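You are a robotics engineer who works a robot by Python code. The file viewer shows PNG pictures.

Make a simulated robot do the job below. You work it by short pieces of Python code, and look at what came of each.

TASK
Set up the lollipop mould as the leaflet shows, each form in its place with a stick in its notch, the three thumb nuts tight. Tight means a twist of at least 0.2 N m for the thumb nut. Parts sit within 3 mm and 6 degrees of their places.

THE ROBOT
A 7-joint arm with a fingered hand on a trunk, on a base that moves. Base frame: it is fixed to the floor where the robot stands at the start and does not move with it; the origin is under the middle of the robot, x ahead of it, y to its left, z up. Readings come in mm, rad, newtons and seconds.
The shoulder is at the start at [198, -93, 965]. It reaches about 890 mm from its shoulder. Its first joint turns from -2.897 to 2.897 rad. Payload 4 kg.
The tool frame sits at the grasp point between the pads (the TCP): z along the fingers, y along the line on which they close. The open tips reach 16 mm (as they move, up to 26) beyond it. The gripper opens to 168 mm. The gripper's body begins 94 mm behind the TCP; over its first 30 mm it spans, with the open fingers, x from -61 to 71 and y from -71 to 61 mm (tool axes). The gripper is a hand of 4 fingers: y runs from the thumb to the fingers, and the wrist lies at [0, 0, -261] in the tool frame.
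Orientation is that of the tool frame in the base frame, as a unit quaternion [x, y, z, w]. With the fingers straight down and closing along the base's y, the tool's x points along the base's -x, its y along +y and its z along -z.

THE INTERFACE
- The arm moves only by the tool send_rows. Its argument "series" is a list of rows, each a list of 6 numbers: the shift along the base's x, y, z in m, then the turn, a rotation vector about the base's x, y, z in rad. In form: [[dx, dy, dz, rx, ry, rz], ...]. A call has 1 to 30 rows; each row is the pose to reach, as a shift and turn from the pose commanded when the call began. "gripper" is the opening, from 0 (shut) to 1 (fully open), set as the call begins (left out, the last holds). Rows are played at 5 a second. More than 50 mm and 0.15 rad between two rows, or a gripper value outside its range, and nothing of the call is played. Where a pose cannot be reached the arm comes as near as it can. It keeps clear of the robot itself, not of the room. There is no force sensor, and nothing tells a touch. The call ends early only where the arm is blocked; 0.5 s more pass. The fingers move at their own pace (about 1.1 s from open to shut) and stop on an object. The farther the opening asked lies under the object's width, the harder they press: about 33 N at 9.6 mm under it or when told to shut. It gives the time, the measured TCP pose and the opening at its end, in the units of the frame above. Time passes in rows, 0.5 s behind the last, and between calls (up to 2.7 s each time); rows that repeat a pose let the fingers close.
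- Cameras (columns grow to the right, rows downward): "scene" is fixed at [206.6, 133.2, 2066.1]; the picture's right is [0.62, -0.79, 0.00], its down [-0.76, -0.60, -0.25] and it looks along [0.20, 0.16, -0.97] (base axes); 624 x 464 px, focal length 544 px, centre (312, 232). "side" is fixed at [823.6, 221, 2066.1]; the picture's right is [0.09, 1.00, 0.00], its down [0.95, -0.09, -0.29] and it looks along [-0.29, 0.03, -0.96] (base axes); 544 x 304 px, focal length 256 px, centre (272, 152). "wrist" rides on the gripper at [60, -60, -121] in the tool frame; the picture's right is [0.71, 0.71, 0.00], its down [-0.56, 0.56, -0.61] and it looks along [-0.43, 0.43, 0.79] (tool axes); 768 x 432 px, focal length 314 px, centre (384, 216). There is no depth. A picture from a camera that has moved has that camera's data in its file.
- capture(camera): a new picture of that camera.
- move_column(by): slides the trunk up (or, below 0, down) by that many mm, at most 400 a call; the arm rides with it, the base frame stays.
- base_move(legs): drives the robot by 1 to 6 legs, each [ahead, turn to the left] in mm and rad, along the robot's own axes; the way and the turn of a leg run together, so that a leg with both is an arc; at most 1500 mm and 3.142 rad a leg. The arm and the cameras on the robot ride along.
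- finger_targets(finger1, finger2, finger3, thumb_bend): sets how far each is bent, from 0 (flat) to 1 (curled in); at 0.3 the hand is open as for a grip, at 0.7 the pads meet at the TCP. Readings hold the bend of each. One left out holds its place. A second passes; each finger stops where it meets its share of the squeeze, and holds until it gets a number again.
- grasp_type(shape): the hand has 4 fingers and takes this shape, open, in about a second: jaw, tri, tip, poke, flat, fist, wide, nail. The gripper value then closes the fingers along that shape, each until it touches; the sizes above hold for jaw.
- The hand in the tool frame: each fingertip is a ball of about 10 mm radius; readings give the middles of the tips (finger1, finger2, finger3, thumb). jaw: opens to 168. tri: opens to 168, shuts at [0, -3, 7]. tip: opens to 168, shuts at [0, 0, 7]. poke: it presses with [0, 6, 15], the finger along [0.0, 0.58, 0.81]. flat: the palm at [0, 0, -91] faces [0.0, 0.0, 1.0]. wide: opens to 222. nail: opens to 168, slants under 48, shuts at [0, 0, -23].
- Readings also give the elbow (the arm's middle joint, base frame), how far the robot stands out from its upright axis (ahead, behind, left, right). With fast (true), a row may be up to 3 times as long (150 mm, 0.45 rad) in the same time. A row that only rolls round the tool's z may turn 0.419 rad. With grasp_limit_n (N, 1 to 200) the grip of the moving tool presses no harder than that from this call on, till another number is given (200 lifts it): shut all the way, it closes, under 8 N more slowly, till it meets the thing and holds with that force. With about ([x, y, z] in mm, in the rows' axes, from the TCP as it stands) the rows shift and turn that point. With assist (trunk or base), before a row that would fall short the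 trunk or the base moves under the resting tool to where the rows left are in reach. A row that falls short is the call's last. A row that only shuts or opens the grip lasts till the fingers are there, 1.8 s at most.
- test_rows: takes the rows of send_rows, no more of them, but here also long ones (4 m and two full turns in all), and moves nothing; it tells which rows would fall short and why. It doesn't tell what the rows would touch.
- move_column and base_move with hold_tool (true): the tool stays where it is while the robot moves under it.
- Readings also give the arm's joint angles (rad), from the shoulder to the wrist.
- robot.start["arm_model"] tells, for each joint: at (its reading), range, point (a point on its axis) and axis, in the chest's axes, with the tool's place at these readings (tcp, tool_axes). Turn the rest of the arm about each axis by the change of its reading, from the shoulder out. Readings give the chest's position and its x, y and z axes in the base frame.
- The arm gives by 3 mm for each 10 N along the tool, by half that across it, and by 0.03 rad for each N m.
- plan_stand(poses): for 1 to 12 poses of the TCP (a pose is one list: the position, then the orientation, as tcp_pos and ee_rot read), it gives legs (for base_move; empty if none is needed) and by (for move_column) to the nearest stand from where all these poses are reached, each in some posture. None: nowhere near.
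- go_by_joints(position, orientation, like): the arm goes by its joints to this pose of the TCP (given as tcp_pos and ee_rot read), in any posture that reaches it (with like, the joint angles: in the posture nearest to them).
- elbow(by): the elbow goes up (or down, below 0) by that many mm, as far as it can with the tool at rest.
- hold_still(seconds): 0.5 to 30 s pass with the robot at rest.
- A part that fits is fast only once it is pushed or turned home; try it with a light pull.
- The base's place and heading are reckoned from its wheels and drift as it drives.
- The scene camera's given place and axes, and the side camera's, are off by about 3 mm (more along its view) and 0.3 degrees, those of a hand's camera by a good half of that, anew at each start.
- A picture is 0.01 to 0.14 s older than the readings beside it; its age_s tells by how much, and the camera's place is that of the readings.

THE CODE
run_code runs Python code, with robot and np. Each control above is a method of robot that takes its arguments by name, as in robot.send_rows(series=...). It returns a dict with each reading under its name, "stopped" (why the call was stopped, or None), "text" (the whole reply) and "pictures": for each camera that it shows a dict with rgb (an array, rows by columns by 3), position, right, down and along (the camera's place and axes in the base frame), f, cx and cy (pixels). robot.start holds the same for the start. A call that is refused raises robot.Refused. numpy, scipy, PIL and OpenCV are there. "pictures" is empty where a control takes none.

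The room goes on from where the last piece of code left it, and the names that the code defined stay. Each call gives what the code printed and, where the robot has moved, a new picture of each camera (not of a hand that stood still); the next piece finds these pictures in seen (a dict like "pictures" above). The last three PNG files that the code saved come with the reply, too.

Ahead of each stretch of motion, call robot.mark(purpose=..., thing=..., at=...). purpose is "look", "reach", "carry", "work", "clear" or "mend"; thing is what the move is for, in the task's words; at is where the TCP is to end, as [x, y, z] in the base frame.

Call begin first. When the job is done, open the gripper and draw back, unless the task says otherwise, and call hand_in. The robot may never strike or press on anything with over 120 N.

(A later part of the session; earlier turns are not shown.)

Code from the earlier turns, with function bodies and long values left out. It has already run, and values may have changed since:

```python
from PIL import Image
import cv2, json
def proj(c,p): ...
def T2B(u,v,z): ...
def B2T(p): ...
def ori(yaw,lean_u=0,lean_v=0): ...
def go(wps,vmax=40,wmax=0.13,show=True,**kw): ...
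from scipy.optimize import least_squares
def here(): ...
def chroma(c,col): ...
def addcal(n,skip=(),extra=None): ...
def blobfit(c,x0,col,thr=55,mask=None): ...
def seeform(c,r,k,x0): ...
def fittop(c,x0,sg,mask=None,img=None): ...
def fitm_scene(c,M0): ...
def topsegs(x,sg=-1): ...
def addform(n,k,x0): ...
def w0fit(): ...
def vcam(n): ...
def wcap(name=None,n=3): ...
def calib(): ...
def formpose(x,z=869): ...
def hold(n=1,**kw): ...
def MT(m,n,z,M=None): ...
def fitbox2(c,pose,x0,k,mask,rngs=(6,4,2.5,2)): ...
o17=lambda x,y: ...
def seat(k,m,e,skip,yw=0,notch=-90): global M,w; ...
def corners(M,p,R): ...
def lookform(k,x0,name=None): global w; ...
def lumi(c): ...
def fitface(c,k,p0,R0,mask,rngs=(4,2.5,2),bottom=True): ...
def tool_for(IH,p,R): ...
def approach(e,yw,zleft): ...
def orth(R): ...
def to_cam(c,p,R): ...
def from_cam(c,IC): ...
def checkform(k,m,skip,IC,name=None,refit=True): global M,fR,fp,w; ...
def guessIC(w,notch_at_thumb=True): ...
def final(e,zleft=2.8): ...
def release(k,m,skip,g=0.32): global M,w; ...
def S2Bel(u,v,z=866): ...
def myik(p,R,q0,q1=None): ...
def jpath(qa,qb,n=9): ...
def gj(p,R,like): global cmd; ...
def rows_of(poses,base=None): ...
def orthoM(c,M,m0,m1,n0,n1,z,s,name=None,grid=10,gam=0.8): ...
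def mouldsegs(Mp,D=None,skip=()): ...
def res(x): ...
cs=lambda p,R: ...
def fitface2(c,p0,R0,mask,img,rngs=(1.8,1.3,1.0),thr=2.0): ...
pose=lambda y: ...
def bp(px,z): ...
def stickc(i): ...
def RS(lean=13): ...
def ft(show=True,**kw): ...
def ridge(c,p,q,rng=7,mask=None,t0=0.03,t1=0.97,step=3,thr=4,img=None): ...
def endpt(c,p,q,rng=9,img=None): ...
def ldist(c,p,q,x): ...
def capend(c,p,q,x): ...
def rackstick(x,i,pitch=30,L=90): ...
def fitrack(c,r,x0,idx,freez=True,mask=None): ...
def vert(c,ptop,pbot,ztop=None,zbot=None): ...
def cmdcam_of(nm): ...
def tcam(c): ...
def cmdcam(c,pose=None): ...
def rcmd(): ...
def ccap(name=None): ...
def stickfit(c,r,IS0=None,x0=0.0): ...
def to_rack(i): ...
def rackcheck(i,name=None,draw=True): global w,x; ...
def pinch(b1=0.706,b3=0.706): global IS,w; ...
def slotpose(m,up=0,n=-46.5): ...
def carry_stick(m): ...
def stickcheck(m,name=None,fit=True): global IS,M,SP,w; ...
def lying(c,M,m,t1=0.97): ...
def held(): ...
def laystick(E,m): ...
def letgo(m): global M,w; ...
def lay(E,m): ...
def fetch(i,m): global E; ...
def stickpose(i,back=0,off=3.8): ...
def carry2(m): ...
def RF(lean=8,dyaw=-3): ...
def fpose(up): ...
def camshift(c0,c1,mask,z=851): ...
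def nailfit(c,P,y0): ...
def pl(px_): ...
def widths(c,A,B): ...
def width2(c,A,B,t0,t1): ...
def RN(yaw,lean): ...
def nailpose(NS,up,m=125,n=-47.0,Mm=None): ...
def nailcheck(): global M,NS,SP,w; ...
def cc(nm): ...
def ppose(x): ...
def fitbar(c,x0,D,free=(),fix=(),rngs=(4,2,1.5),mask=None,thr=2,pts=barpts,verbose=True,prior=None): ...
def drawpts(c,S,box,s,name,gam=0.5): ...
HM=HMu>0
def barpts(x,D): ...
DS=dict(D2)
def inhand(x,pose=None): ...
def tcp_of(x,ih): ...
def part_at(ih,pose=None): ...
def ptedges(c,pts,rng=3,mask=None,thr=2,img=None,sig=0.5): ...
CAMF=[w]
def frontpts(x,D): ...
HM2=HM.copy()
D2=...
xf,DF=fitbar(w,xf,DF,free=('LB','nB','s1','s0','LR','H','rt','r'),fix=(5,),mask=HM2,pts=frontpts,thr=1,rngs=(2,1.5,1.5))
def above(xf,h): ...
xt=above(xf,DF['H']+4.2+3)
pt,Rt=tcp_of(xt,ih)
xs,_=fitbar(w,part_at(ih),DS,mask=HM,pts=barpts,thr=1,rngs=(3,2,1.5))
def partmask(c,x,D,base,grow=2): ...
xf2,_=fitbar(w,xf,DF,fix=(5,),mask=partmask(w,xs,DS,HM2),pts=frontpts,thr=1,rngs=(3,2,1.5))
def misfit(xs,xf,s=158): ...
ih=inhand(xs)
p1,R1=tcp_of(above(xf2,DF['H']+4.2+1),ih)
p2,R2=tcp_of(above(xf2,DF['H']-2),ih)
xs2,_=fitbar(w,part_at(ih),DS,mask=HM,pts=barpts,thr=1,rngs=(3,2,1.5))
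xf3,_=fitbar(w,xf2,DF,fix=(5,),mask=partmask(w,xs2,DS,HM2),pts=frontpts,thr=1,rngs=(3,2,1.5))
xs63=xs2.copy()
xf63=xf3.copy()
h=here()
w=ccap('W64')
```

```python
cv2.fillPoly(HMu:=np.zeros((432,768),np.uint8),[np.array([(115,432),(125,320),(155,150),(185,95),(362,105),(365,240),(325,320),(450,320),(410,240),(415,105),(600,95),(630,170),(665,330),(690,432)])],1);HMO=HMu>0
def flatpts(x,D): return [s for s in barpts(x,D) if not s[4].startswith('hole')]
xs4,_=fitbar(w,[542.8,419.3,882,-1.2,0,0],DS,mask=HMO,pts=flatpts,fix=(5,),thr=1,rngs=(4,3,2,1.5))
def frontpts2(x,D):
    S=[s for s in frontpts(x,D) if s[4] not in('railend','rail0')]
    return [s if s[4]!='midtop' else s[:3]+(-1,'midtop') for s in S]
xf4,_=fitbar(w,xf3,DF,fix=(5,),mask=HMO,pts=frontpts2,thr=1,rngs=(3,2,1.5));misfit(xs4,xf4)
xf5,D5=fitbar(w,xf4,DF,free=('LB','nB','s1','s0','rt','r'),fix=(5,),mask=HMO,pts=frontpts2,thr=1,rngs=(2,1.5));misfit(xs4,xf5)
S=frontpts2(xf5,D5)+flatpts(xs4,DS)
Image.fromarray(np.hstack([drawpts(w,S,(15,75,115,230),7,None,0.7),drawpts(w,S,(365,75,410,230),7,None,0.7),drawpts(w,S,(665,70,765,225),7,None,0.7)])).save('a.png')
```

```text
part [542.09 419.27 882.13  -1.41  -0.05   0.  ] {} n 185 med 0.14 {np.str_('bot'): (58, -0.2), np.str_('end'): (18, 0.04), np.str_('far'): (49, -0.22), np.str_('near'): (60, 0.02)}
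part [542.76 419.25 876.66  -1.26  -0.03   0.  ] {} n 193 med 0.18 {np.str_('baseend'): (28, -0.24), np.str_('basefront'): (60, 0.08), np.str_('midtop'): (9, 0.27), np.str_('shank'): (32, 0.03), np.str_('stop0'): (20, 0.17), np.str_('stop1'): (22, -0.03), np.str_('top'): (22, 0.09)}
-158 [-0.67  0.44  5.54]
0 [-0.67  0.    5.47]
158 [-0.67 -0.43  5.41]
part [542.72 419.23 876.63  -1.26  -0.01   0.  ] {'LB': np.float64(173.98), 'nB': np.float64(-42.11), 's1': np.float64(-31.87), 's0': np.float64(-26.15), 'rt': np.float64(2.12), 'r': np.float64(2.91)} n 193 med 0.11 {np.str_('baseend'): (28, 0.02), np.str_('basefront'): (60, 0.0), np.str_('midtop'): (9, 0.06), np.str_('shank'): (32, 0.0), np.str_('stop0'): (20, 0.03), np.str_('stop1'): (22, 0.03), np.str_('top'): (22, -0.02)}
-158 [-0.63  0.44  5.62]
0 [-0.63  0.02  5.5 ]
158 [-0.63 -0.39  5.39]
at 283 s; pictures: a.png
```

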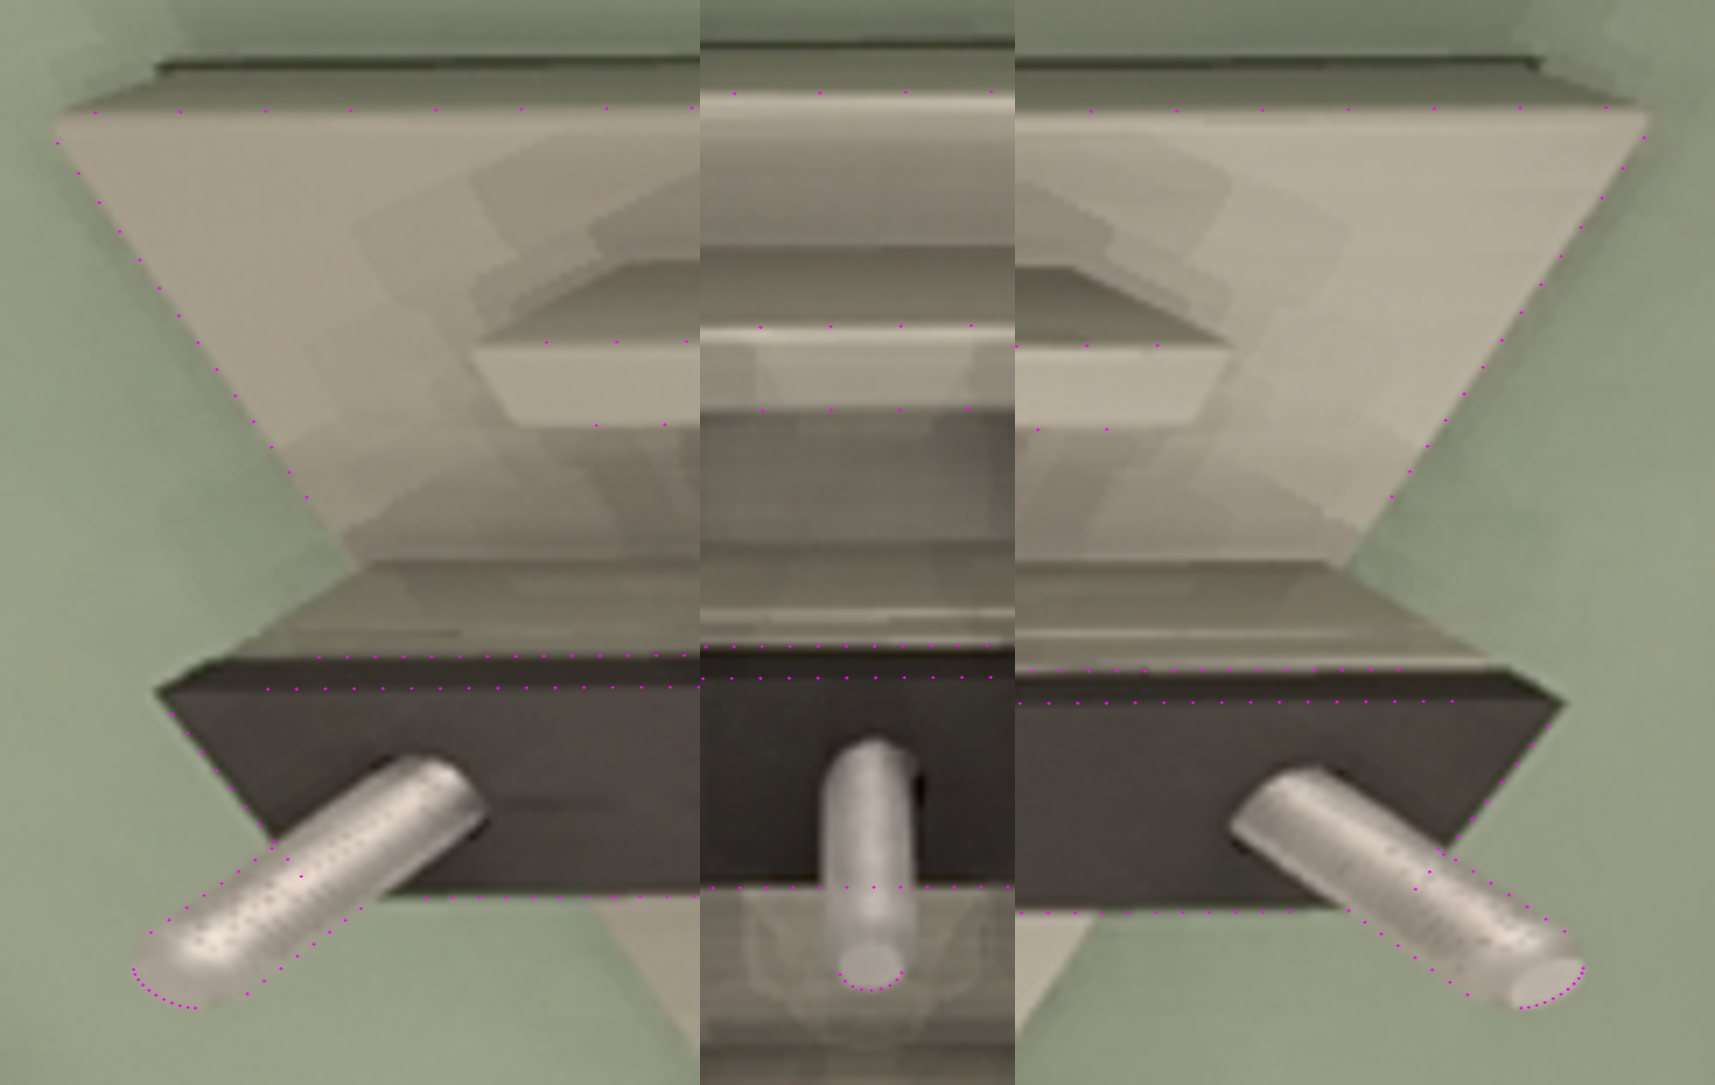

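```python
DF.update({k:D5[k] for k in('LB','nB','s1','s0','rt','r')})
DBm=dict(L=343.6,W=17.9,T=8,s=158,r=3.37,sfar=0,snear=-1,sbot=0,shole=1)
for nm in['W58','W59']:
    c=cc(nm);xb,D2=fitbar(c,[522.1,621.2,873,0.8,0,0],DBm,free=('L','W','T','r'),fix=(5,),mask=HMO,pts=barpts,thr=0.7,rngs=(3,2,1.5))
S=barpts(xb,D2)
Image.fromarray(np.hstack([drawpts(c,S,(70,250,160,305),7,None,.8),drawpts(c,S,(350,250,420,305),7,None,.8),drawpts(c,S,(628,250,718,305),7,None,.8)])).save('a.png')
```

```text
part [521.92 621.12 873.1    0.71  -0.01   0.  ] {'L': np.float64(343.07), 'W': np.float64(18.29), 'T': np.float64(7.91), 'r': np.float64(3.14)} n 109 med 0.04 {np.str_('bot'): (17, 0.03), np.str_('end'): (15, 0.01), np.str_('far'): (22, 0.02), np.str_('hole+0'): (24, 0.0), np.str_('hole+1'): (9, -0.03), np.str_('near'): (22, 0.0)}
part [522.2  620.79 872.13   0.77   0.07   0.  ] {'L': np.float64(344.4), 'W': np.float64(18.19), 'T': np.float64(7.88), 'r': np.float64(3.22)} n 190 med 0.08 {np.str_('bot'): (35, 0.09), np.str_('end'): (10, 0.0), np.str_('far'): (31, 0.02), np.str_('hole+0'): (24, -0.07), np.str_('hole+1'): (24, 0.05), np.str_('hole-1'): (24, -0.04), np.str_('near'): (42, -0.02)}
at 283 s; pictures: a.png
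```

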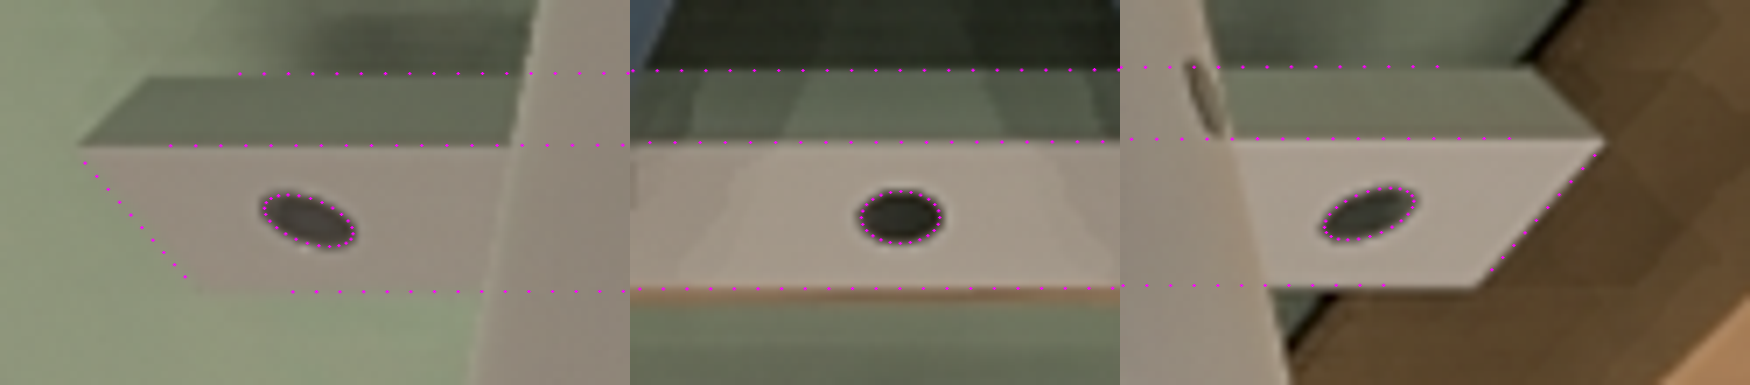

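```python
DBm=dict(L=344,W=18.15,T=7.9,s=158,r=3.22,sfar=0,snear=-1,sbot=0,shole=1)
Rb=ori(135.5)
robot.mark(purpose='reach',thing='metal bar',at=T2B(522.1,620.9,872.3).tolist())
h=here()
go([(np.array([h[0],h[1]+3,912]),cmd[1]),(np.array([537,470,926]),Rb),(np.array([524,595,918]),Rb),(np.array([522.1,620.9,892]),Rb)],vmax=36)
w=ccap('W65')
xb,_=fitbar(w,[522.1,620.9,872.6,0.75,0,0],DBm,fix=(5,),mask=HMO,pts=barpts,thr=0.7,rngs=(5,3,2,1.5))
Image.fromarray(w['rgb']).resize((1536,864),Image.LANCZOS).save('a.png')
```

```text
t 285.1 stop None | tcpT [522.86 622.15 892.4 ] z [ 0.  0. -1.] y [-0.71  0.7   0.  ] gap 52.1
  q [-0.12  0.53  0.55  1.72  0.    0.87 -1.57] bend [0.58, 0.58, 0.58, 0.57] tips [[35.0, 0.3, 5.9], [0.6, 35.2, 6.4], [-34.2, -0.2, 5.8], [-0.3, -35.5, 5.7]] trunk [-588.0, 2.0] base [204.5, -23.0, 0.513]
part [520.75 619.35 873.88   0.83   0.1    0.  ] {} n 254 med 0.13 {np.str_('bot'): (56, -0.07), np.str_('end'): (20, 0.08), np.str_('far'): (47, -0.04), np.str_('hole+0'): (24, 0.21), np.str_('hole+1'): (24, 0.19), np.str_('hole-1'): (24, 0.18), np.str_('near'): (59, 0.03)}
at 285 s; pictures: scene, wrist, side, a.png
```

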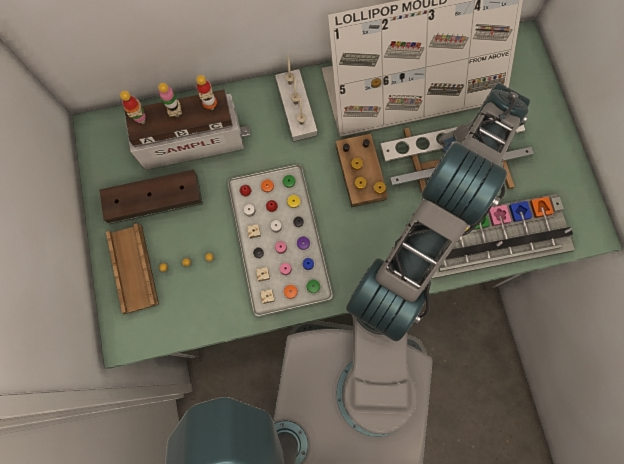

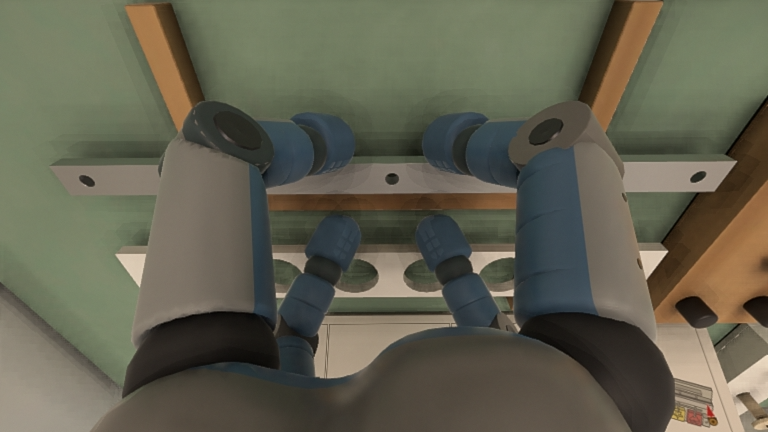

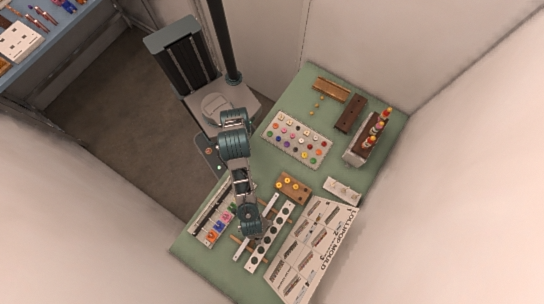

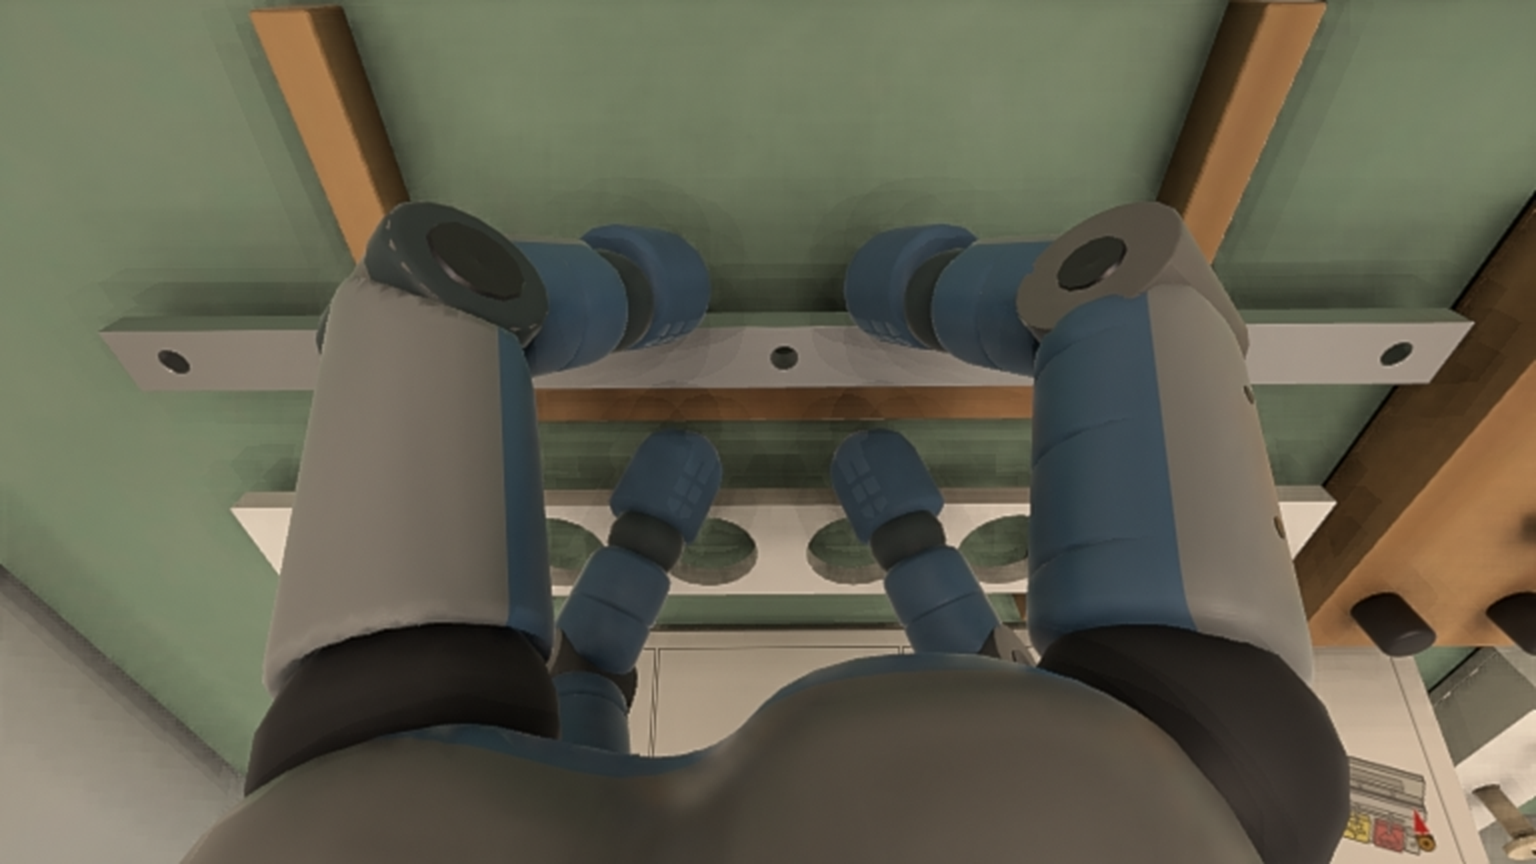

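```python
Rb=ori(135.45)
go([(np.array([521.3,619.7,884]),Rb),(np.array([521.3,619.7,872.9]),Rb)],vmax=9)
w0=ccap('W66')
xb0,_=fitbar(w0,xb,DBm,fix=(5,),mask=HMO,pts=barpts,thr=0.7,rngs=(5,3,2,1.5))
hold(2,gripper=0.16)
w=ccap('W67')
xb,DBm=fitbar(w,xb0,DBm,free=('L','W','T','r'),mask=HM,pts=barpts,thr=0.7,rngs=(5,3,2,1.5))
Image.fromarray(w['rgb']).resize((1536,864),Image.LANCZOS).save('a.png')
```

```text
t 286.1 stop None | tcpT [520.96 621.62 872.7 ] z [ 0.  0. -1.] y [-0.71  0.7   0.  ] gap 52.1
  q [-0.12  0.54  0.58  1.74 -0.    0.82 -1.57] bend [0.58, 0.58, 0.58, 0.57] tips [[35.0, 0.3, 5.9], [0.6, 35.2, 6.4], [-34.2, -0.2, 5.8], [-0.3, -35.5, 5.7]] trunk [-588.0, 2.0] base [204.5, -23.0, 0.513]
part [521.87 619.97 873.17   0.76   0.1    0.  ] {} n 270 med 0.11 {np.str_('bot'): (61, -0.06), np.str_('end'): (20, 0.1), np.str_('far'): (52, -0.05), np.str_('hole+0'): (24, 0.19), np.str_('hole+1'): (24, 0.17), np.str_('hole-1'): (24, 0.17), np.str_('near'): (65, 0.01)}
t 287.8 stop None | tcpT [521.51 620.65 872.  ] z [ 0.  0. -1.] y [-0.71  0.7   0.  ] gap 33.1
  q [-0.12  0.54  0.58  1.74 -0.    0.81 -1.57] bend [0.64, 0.64, 0.65, 0.62] tips [[22.3, 0.3, 5.2], [-0.4, 22.1, 4.6], [-22.0, -0.4, 6.0], [-0.5, -22.1, 5.7]] trunk [-588.0, 2.0] base [204.5, -23.0, 0.513]
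part [522.22 619.33 874.03   0.41   0.15  -0.27] {'L': np.float64(344.16), 'W': np.float64(18.14), 'T': np.float64(7.79), 'r': np.float64(3.36)} n 258 med 0.08 {np.str_('bot'): (56, -0.01), np.str_('end'): (20, 0.03), np.str_('far'): (49, 0.0), np.str_('hole+0'): (24, 0.04), np.str_('hole+1'): (24, -0.06), np.str_('hole-1'): (24, -0.1), np.str_('near'): (61, -0.0)}
at 288 s; pictures: scene, wrist, side, a.png
```

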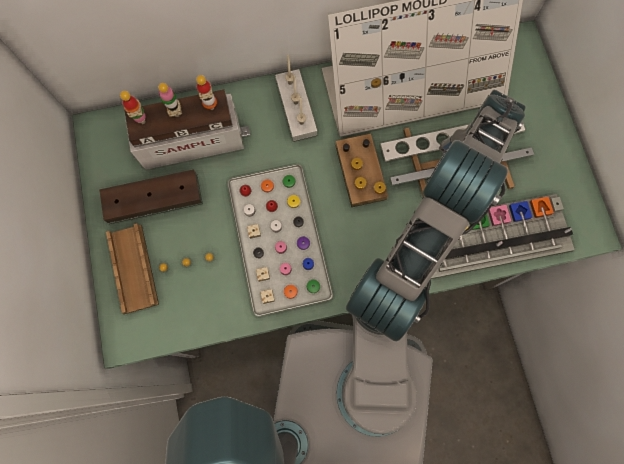

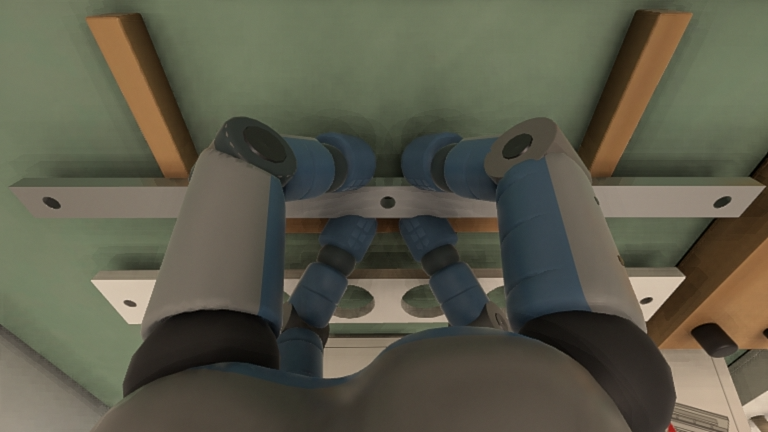

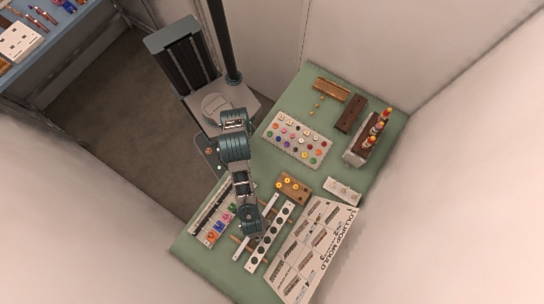

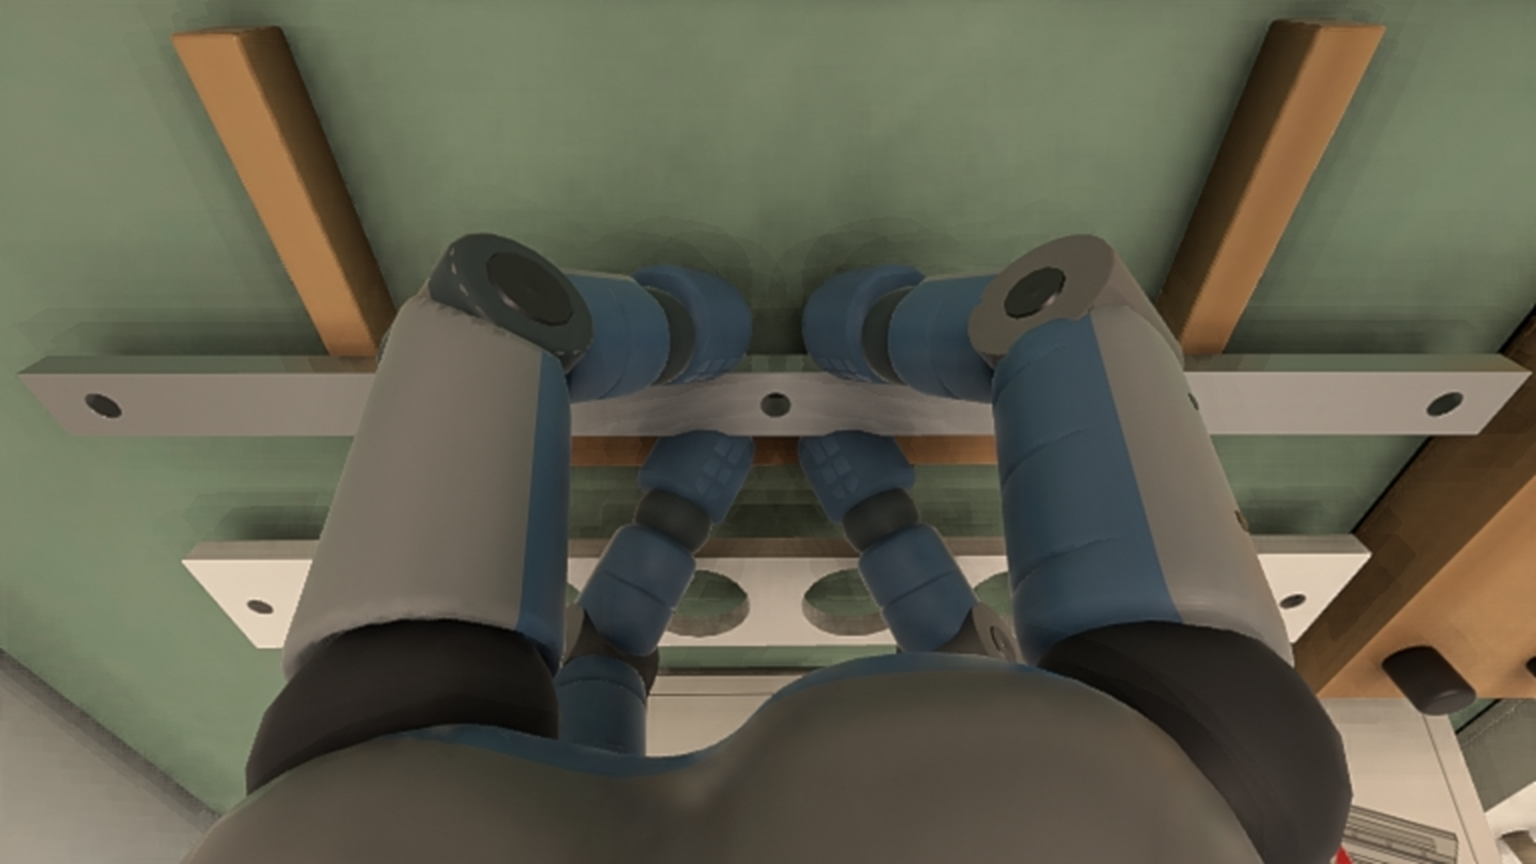

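```python
ih=inhand(xb)
xt=np.array([542.7,419.4,934,-1.15,0.05,0]);pt,Rt=tcp_of(xt,ih);print(pt)
robot.mark(purpose='carry',thing='metal bar',at=T2B(pt[0],pt[1],896).tolist())
h=here()
go([(h+[0,0,14],cmd[1]),(np.array([h[0]+3,h[1]-25,918]),Rt),(np.array([pt[0]-5,pt[1]+55,937]),Rt),(pt,Rt)],vmax=25)
w=ccap('W68');CAMF[0]=w
Image.fromarray(w['rgb']).resize((1536,864),Image.LANCZOS).save('a.png')
xb,_=fitbar(w,part_at(ih),DBm,mask=HM,pts=barpts,thr=1,rngs=(4,3,2,1.5))
```

```text
[541.79 419.8  932.87]
t 291.4 stop None | tcpT [541.31 421.46 931.9 ] z [ 0.  0. -1.] y [-0.69  0.72 -0.  ] gap 33.6
  q [ 0.04  0.84  0.1   2.21 -0.    0.83 -2.01] bend [0.65, 0.65, 0.65, 0.62] tips [[22.3, 0.3, 5.2], [0.4, 21.6, 4.7], [-21.0, 0.8, 4.8], [-0.1, -22.5, 4.3]] trunk [-588.0, 2.0] base [204.5, -23.0, 0.513]
part [542.64 419.5  934.19  -1.22   0.5   -0.67] {} n 246 med 0.15 {np.str_('bot'): (55, -0.19), np.str_('end'): (15, -0.14), np.str_('far'): (47, -0.11), np.str_('hole+0'): (21, 0.08), np.str_('hole+1'): (24, -0.06), np.str_('hole-1'): (24, -0.16), np.str_('near'): (60, 0.03)}
at 291 s; pictures: scene, wrist, side, a.png
```

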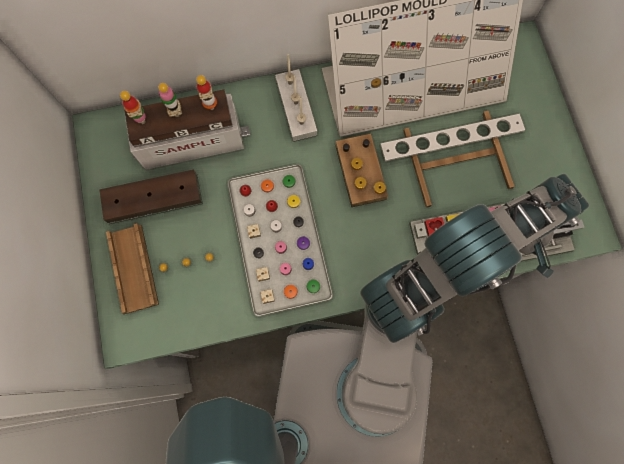

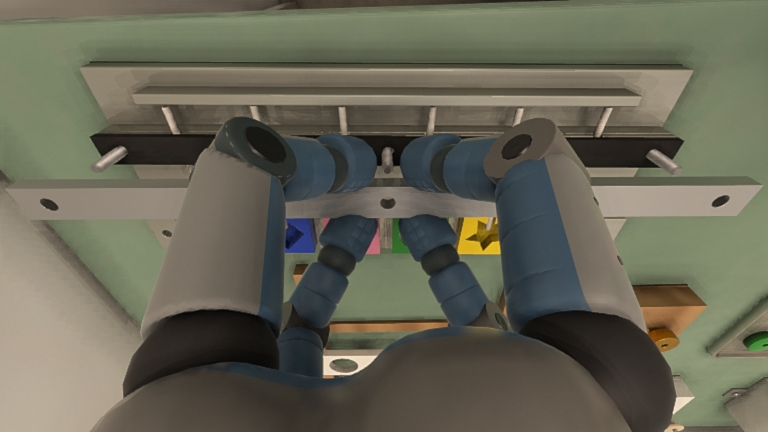

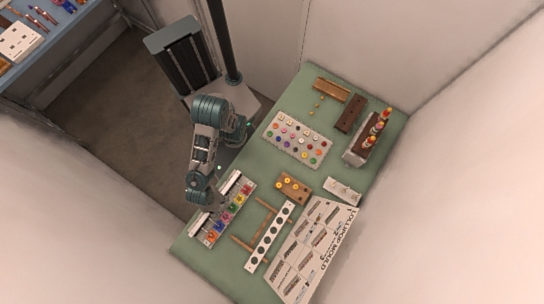

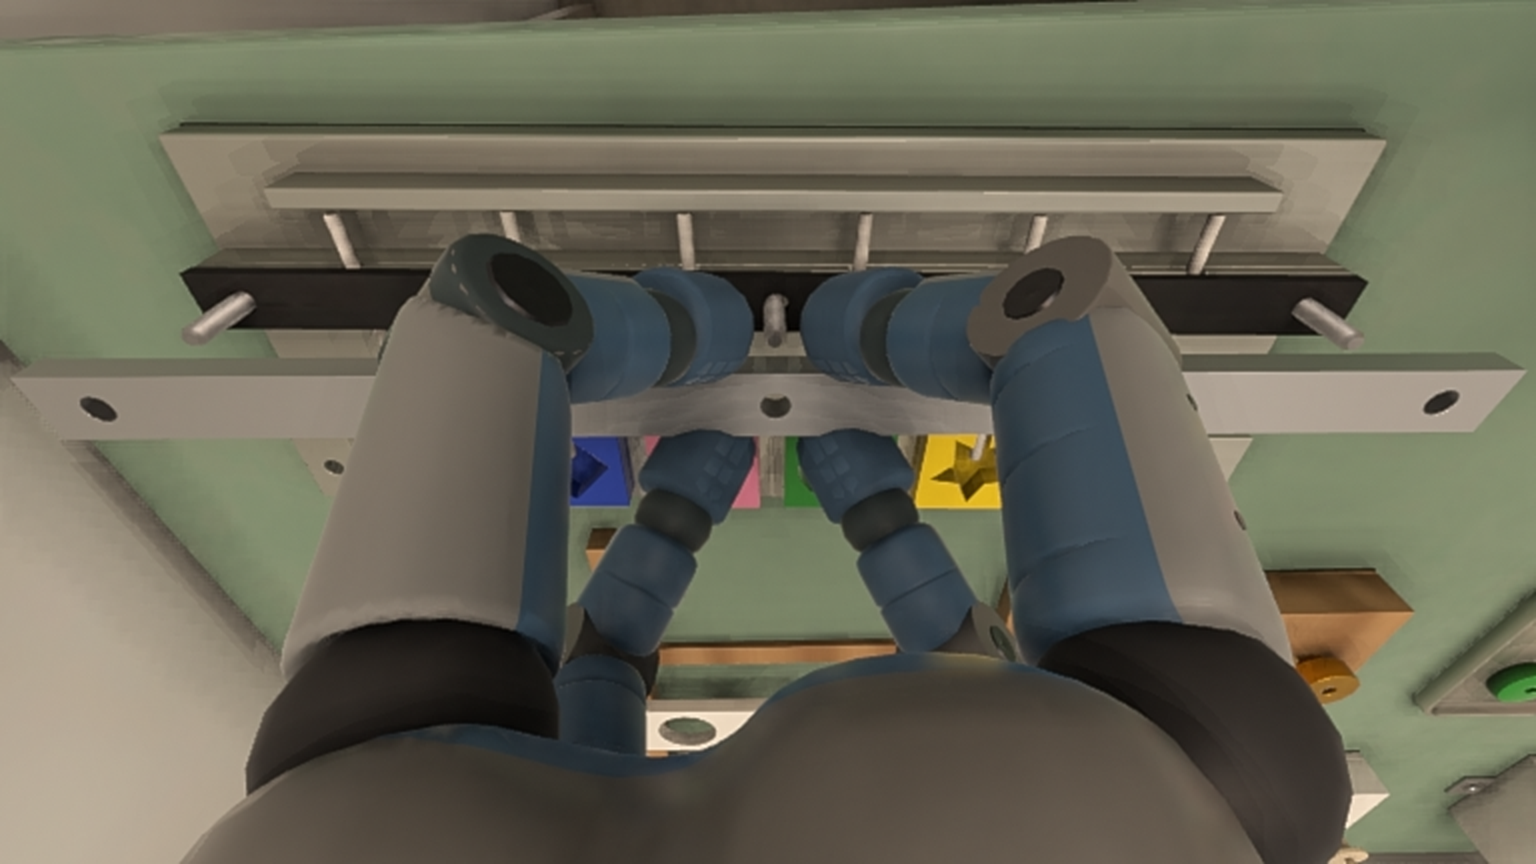

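```python
ih=inhand(xb)
# add the laid strip to the front model (as it lay in W64)
o5,R5=ppose(xf5);os4,Rs4=ppose(xs4);SREL=(R5.T@(os4-o5),R5.T@Rs4)
def frontpts3(x,D):
    o,R=ppose(x);xs_=part_at(SREL,(o,R))
    return [s for s in frontpts(x,D) if s[4] not in('railend','rail0')]+[s for s in flatpts(xs_,DS)[::2] if s[4]!='near']
xf,_=fitbar(w,[542.7,419.3,877.2,-1.3,0,0],DF,fix=(5,),mask=partmask(w,xb,DBm,HM2),pts=frontpts3,thr=1,rngs=(5,3,2,1.5));misfit(xb,xf)
xg,_=fitbar(w,xf,DF,fix=(5,),mask=partmask(w,xb,DBm,HM2),pts=lambda x,D:[s for s in frontpts(x,D) if s[4] not in('railend','rail0')],thr=1,rngs=(2,1.5));misfit(xb,xg)
S=frontpts3(xf,DF)+barpts(xb,DBm)
Image.fromarray(np.hstack([drawpts(w,S,(0,55,135,230),5.5,None,0.7),drawpts(w,S,(365,55,410,230),5.5,None,0.7),drawpts(w,S,(633,55,768,230),5.5,None,0.7)])).save('a.png')
```

```text
part [542.78 418.95 878.59  -1.41  -0.07   0.  ] {} n 256 med 0.15 {np.str_('baseend'): (28, 0.07), np.str_('basefront'): (60, -0.15), np.str_('bot'): (21, -0.19), np.str_('end'): (8, -0.06), np.str_('far'): (12, -0.31), np.str_('midtop'): (9, -0.39), np.str_('shank'): (31, 0.02), np.str_('stop0'): (12, -0.41), np.str_('stop1'): (58, 0.06), np.str_('top'): (17, -0.05)}
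-158 [-0.22 -0.   54.03]
0 [-0.23  0.54 55.6 ]
158 [-0.23  1.09 57.18]
part [542.77 418.94 878.59  -1.41  -0.07   0.  ] {} n 215 med 0.13 {np.str_('baseend'): (28, 0.06), np.str_('basefront'): (60, -0.16), np.str_('midtop'): (9, -0.39), np.str_('shank'): (31, 0.0), np.str_('stop0'): (12, -0.41), np.str_('stop1'): (58, 0.04), np.str_('top'): (17, -0.08)}
-158 [-0.21  0.01 54.03]
0 [-0.22  0.55 55.6 ]
158 [-0.23  1.09 57.17]
at 291 s; pictures: a.png
```

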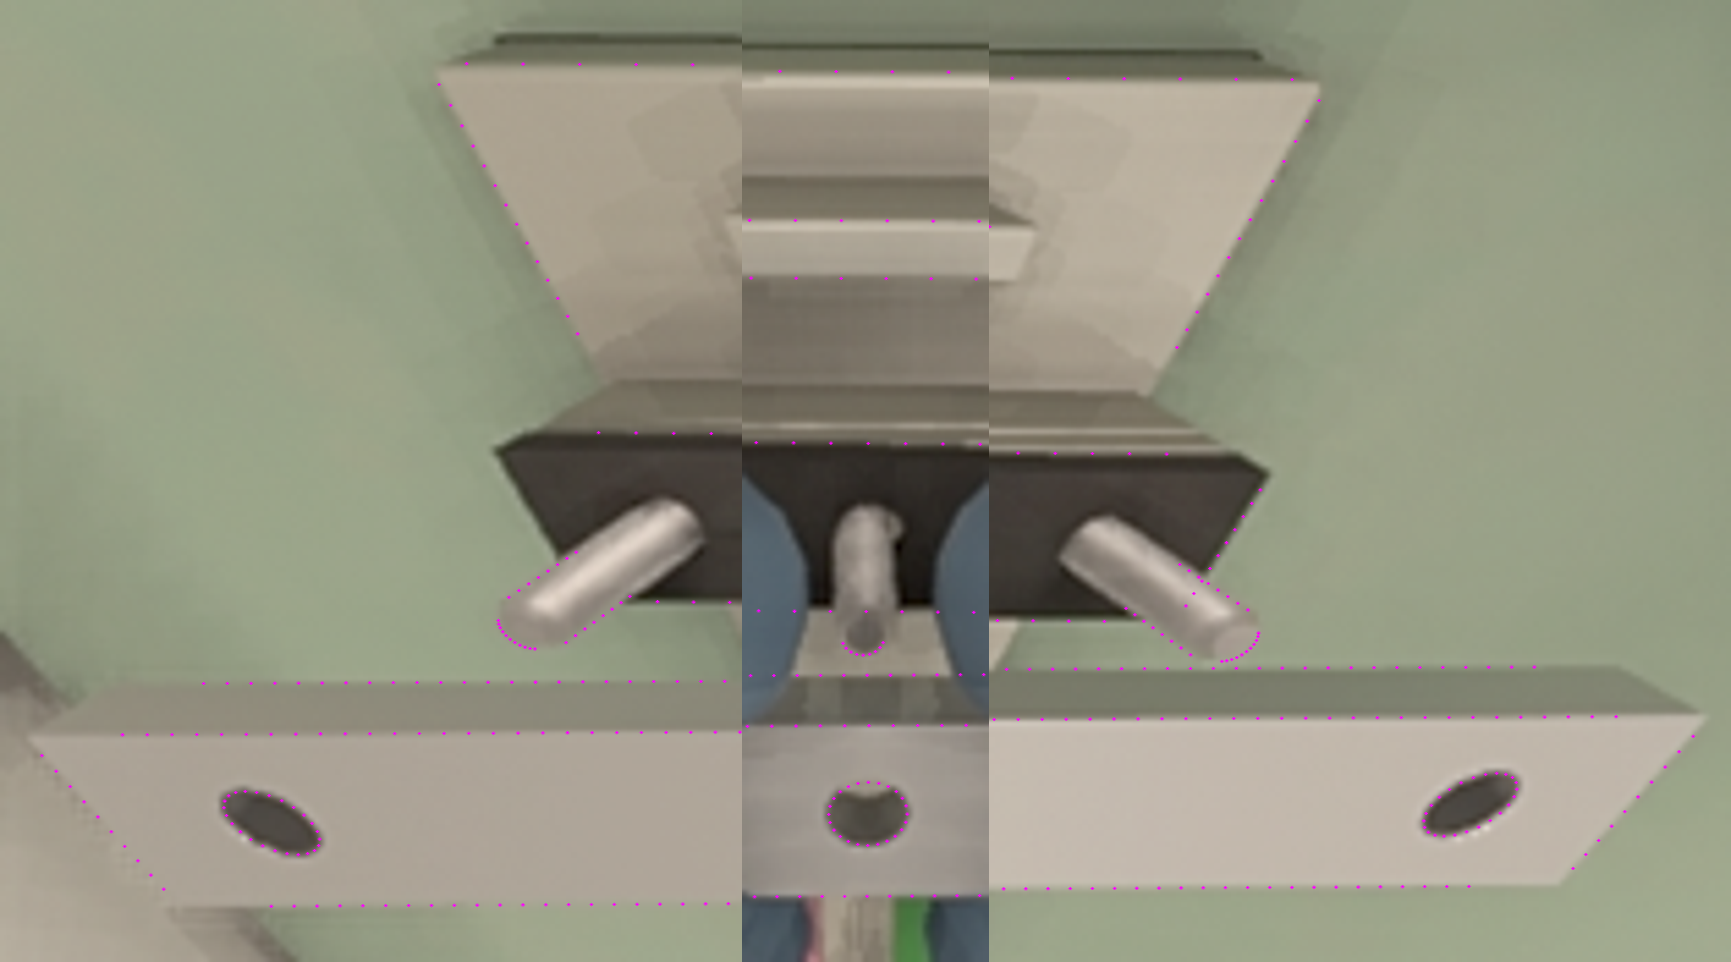

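```python
xt=above(xf,DF['H']+7.9+3);xt[3]=-1.35;xt[4]=0;pt,Rt=tcp_of(xt,ih);print(xt,pt)
go([((pt+here())/2*[0,0,1]+pt*[1,1,0],Rt),(pt,Rt)],vmax=8)
w=ccap('W69');CAMF[0]=w
xb,_=fitbar(w,part_at(ih),DBm,mask=HM,pts=barpts,thr=1,rngs=(3,2,1.5))
xf,_=fitbar(w,xf,DF,fix=(5,),mask=partmask(w,xb,DBm,HM2),pts=frontpts3,thr=1,rngs=(4,3,2,1.5));misfit(xb,xf)
S=frontpts3(xf,DF)+barpts(xb,DBm)
Image.fromarray(np.hstack([drawpts(w,S,(0,55,135,230),5.5,None,0.7),drawpts(w,S,(365,55,410,230),5.5,None,0.7),drawpts(w,S,(633,55,768,230),5.5,None,0.7)])).save('a.png')
```

```text
[542.82 418.95 915.98  -1.35   0.     0.  ] [541.97 419.27 914.67]
t 292.9 stop None | tcpT [541.41 420.24 914.4 ] z [-0.01  0.01 -1.  ] y [-0.69  0.72  0.01] gap 33.6
  q [ 0.05  0.84  0.15  2.23 -0.02  0.77 -2.  ] bend [0.65, 0.65, 0.65, 0.62] tips [[22.3, 0.3, 5.2], [0.4, 21.6, 4.7], [-21.0, 0.8, 4.8], [-0.1, -22.5, 4.3]] trunk [-588.0, 2.0] base [204.5, -23.0, 0.513]
part [542.86 418.9  916.    -1.33  -0.02  -0.23] {} n 246 med 0.14 {np.str_('bot'): (55, -0.02), np.str_('end'): (20, -0.1), np.str_('far'): (41, -0.0), np.str_('hole+0'): (21, 0.14), np.str_('hole+1'): (24, -0.03), np.str_('hole-1'): (24, -0.09), np.str_('near'): (61, -0.01)}
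part [543.6  420.02 878.21  -1.    -0.29   0.  ] {} n 151 med 0.14 {np.str_('baseend'): (28, 0.0), np.str_('basefront'): (60, -0.03), np.str_('bot'): (24, -0.19), np.str_('end'): (7, 0.01), np.str_('shank'): (1, -0.16), np.str_('stop0'): (14, -0.35), np.str_('stop1'): (17, 0.15)}
-158 [-0.91 -0.22 37.02]
0 [-0.91 -1.13 37.78]
158 [-0.92 -2.04 38.55]
at 293 s; pictures: scene, wrist, side, a.png
```

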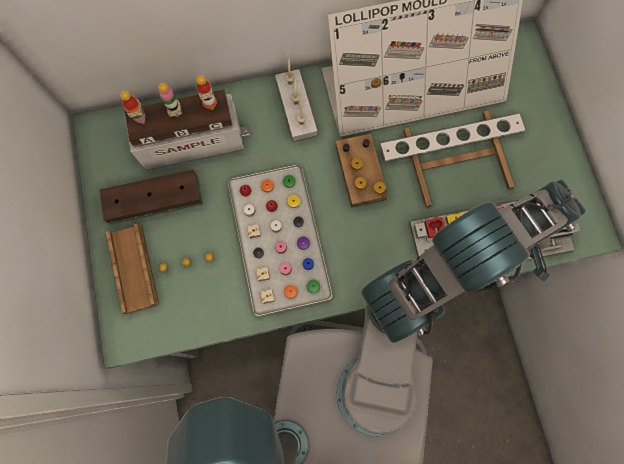

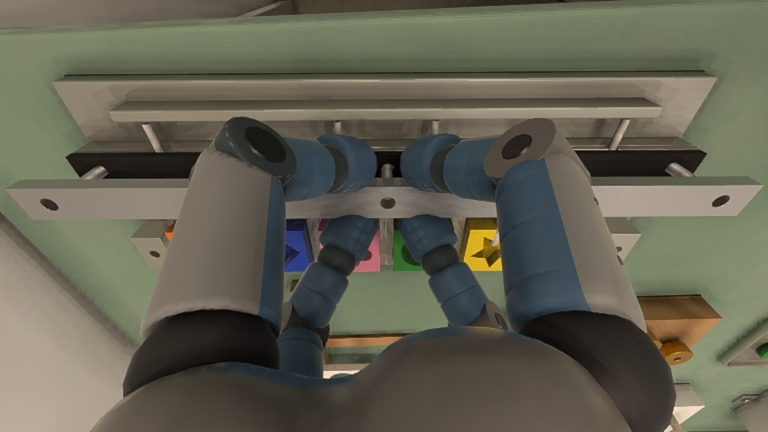

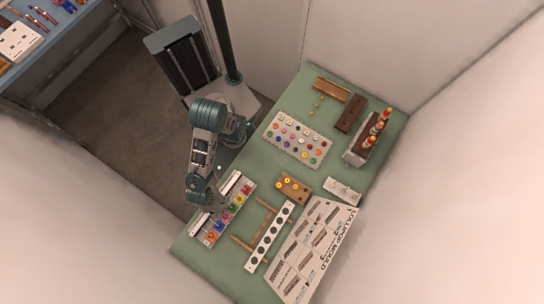

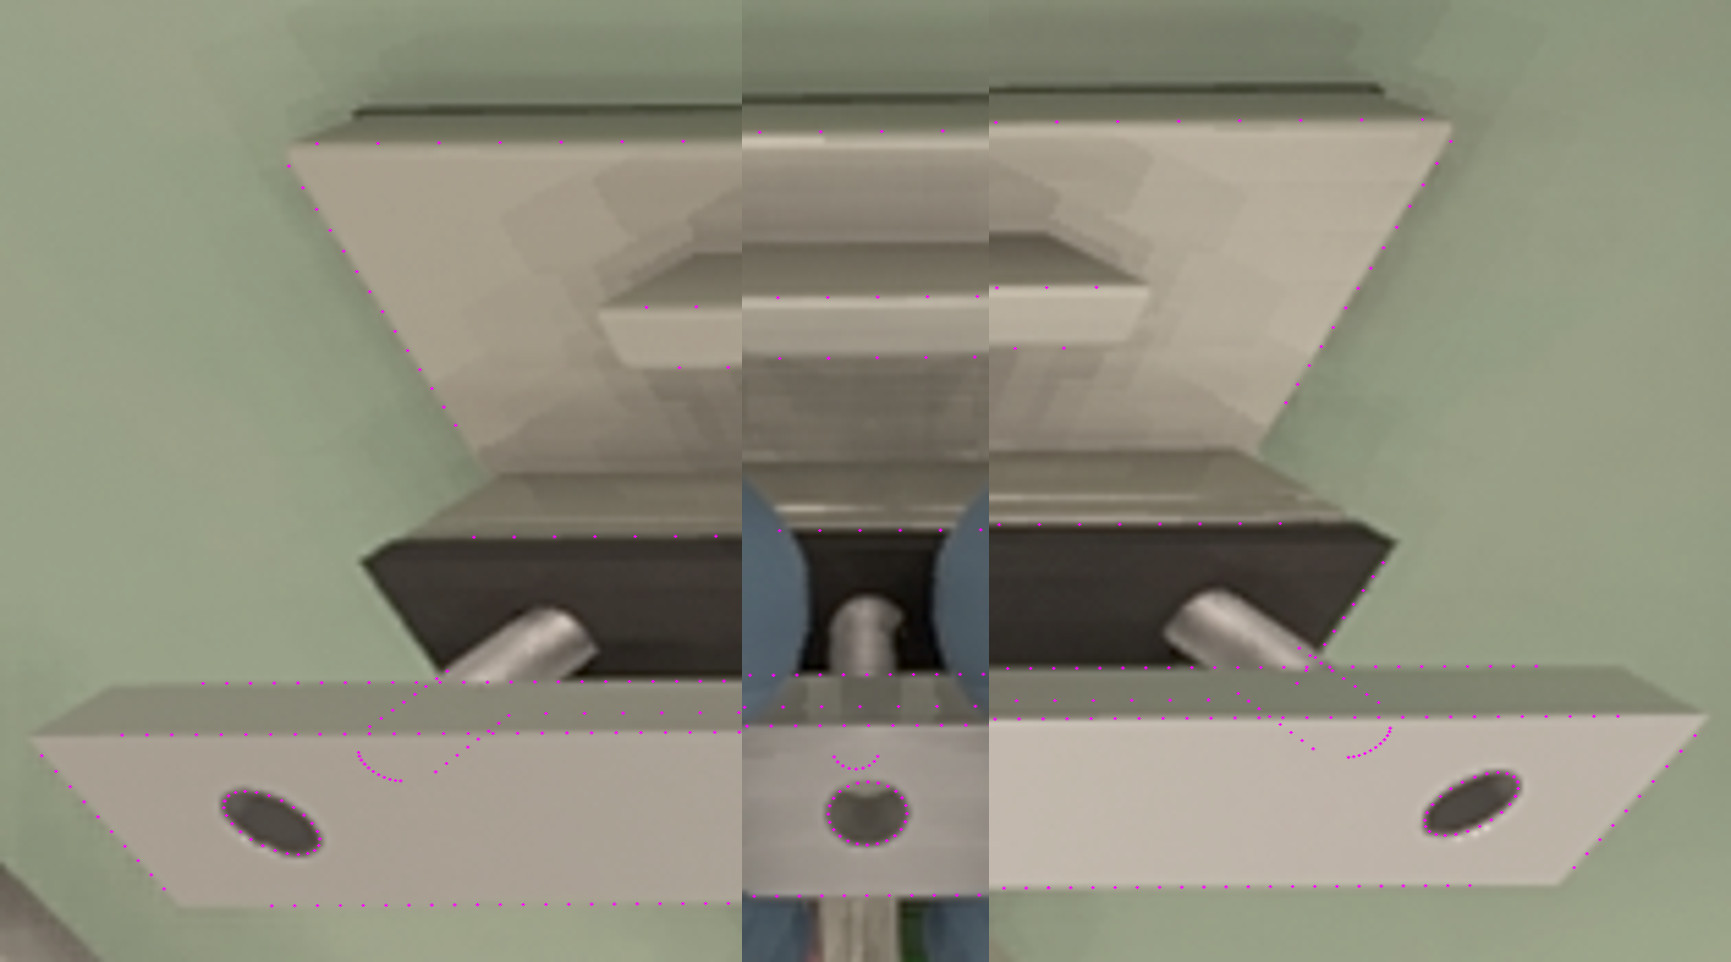

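```python
DF.update(pn=66.9,pz=2.7,pw=15,p1=170,ph=160,pr=3.4)
def frontpts4(x,D,strip=True):
    o,R=ppose(x);e=np.eye(3);cp=R.T@(CAMF[0]['position']-o)
    S=frontpts3(x,D) if strip else frontpts(x,D)
    add=lambda p,t,i,sg,tag:S.append((o+R@np.array(p,float),R@np.array(t,float),R@np.array(i,float),sg,tag))
    for sg in(-1,1):
        for b in np.linspace(-D['pw']+2,D['pw']-2,14): add((sg*D['p1'],D['pn']+b,D['pz']),e[1],-sg*e[0],2,'postout')
        for a in np.linspace(153,168,8): add((sg*a,D['pn']-D['pw'],D['pz']),e[0],e[1],-1,'postfront')
        for t in np.radians(np.arange(0,360,24)): add((sg*D['ph']+D['pr']*np.cos(t),D['pn']+D['pr']*np.sin(t),D['pz']),(-np.sin(t),np.cos(t),0),(-np.cos(t),-np.sin(t),0),1,'posthole')
    if strip:
      for m in(-1,0,1):
        c0=np.array([m*D['s'],0,0]);d=(cp-c0)*[1,1,0];d/=np.linalg.norm(d);n=np.array([-d[1],d[0],0])
        for k in(-1,1):
            for z in np.linspace(8,12 if m else 16,6): add(c0+k*D.get('r2',3.1)*n+[0,0,z],e[2],-k*n,-1,'shank%d'%m)
    return S
DF['r2']=3.1
HM3=HM2.copy()
cv2.fillPoly(HMu:=np.zeros((432,768),np.uint8),[np.array([(120,432),(140,315),(186,190),(212,140),(225,112),(379,125),(379,240),(340,320),(440,320),(396,240),(396,125),(555,112),(585,160),(648,320),(690,432)])],1);HM3=HMu>0;HM3[320:]=True
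def bundle(names,X,D,free,masks,ptsf,rngs=(2,1.5),fix=(5,)):
    idx=[i for i in range(6) if i not in fix];n=len(idx);X=[np.array(x,float) for x in X];cams=[cc(nm) for nm in names]
    def un(y):
        out=[]
        for i,x in enumerate(X): x=x.copy();x[idx]=y[i*n:i*n+n];out.append(x)
        return out,{**D,**dict(zip(free,y[len(X)*n:]))}
    y=np.r_[np.concatenate([x[idx] for x in X]),[D[k] for k in free]]
    for rg in rngs:
        Xs,Dd=un(y);Es=[]
        for c,x,m,f in zip(cams,Xs,masks,ptsf): CAMF[0]=c;Es.append(ptedges(c,[s[:4] for s in f(x,Dd)],rg,m,1))
        def res(y):
            Xs,Dd=un(y);out=[]
            for c,x,E,f in zip(cams,Xs,Es,ptsf):
                CAMF[0]=c;S=f(x,Dd);Pq=proj(c,np.array([S[k][0] for k,_,_ in E]));out.append(((Pq-np.array([e[1] for e in E]))*np.array([e[2] for e in E])).sum(1))
            return np.concatenate(out)
        so=least_squares(res,y,loss='cauchy',f_scale=0.3,max_nfev=12);y=so.x
    Xs,Dd=un(y);print({k:round(float(Dd[k]),2) for k in free},np.median(np.abs(so.fun)).round(3))
    for nm,x in zip(names,Xs): print(nm,x.round(2))
    return Xs,Dd
x68,_=fitbar(cc('W68'),[542.64,419.5,934.19,-1.22,0.5,-0.67],DBm,mask=HM,pts=barpts,thr=1,rngs=(2,1.5))
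names=['W62','W63','W64','W68','W69']
masks=[partmask(cc('W62'),[542.55,419.13,910.95,-1.06,0.26,0],DS,HM3),partmask(cc('W63'),xs63,DS,HM3),HMO,partmask(cc('W68'),x68,DBm,HM3),partmask(w,xb,DBm,HM3)]
f0=lambda x,D:frontpts4(x,D,False)
Xs,D6=bundle(names,[xf2,xf63,xf5,xg,xf],DF,('LB','nB','s1','s0','pn','pw','p1','ph','pr','r2'),masks,[f0,f0,frontpts4,frontpts4,frontpts4],rngs=(3,2,1.5),fix=())
misfit(xb,Xs[-1]);misfit(xs63,Xs[1]);misfit(xs4,Xs[2])
```

```text
part [542.64 419.5  934.19  -1.22   0.5   -0.68] {} n 246 med 0.15 {np.str_('bot'): (55, -0.19), np.str_('end'): (15, -0.14), np.str_('far'): (47, -0.11), np.str_('hole+0'): (21, 0.08), np.str_('hole+1'): (24, -0.06), np.str_('hole-1'): (24, -0.16), np.str_('near'): (60, 0.03)}
{'LB': 174.09, 'nB': -42.13, 's1': -31.88, 's0': -26.26, 'pn': 66.77, 'pw': 15.03, 'p1': 169.86, 'ph': 159.87, 'pr': 3.06, 'r2': 3.18} 0.105
W62 [542.83 419.63 877.29  -1.15   0.17   0.12]
W63 [542.72 419.1  878.02  -1.22   0.01   0.04]
W64 [542.73 419.27 876.62  -1.26  -0.02   0.13]
W68 [542.61 418.99 878.6   -1.43  -0.01   0.3 ]
W69 [542.9  420.   878.3   -1.05  -0.09   0.43]
-158 [-0.08 -0.06 37.52]
0 [-0.09 -0.82 37.71]
158 [-0.09 -1.59 37.9 ]
-158 [ 0.92  0.07 23.33]
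0 [ 0.92  0.5  23.65]
158 [ 0.92  0.94 23.98]
-158 [-0.64  0.41  5.6 ]
0 [-0.65 -0.01  5.52]
158 [-0.65 -0.43  5.43]
at 293 s; pictures: none, as the robot has not moved
```

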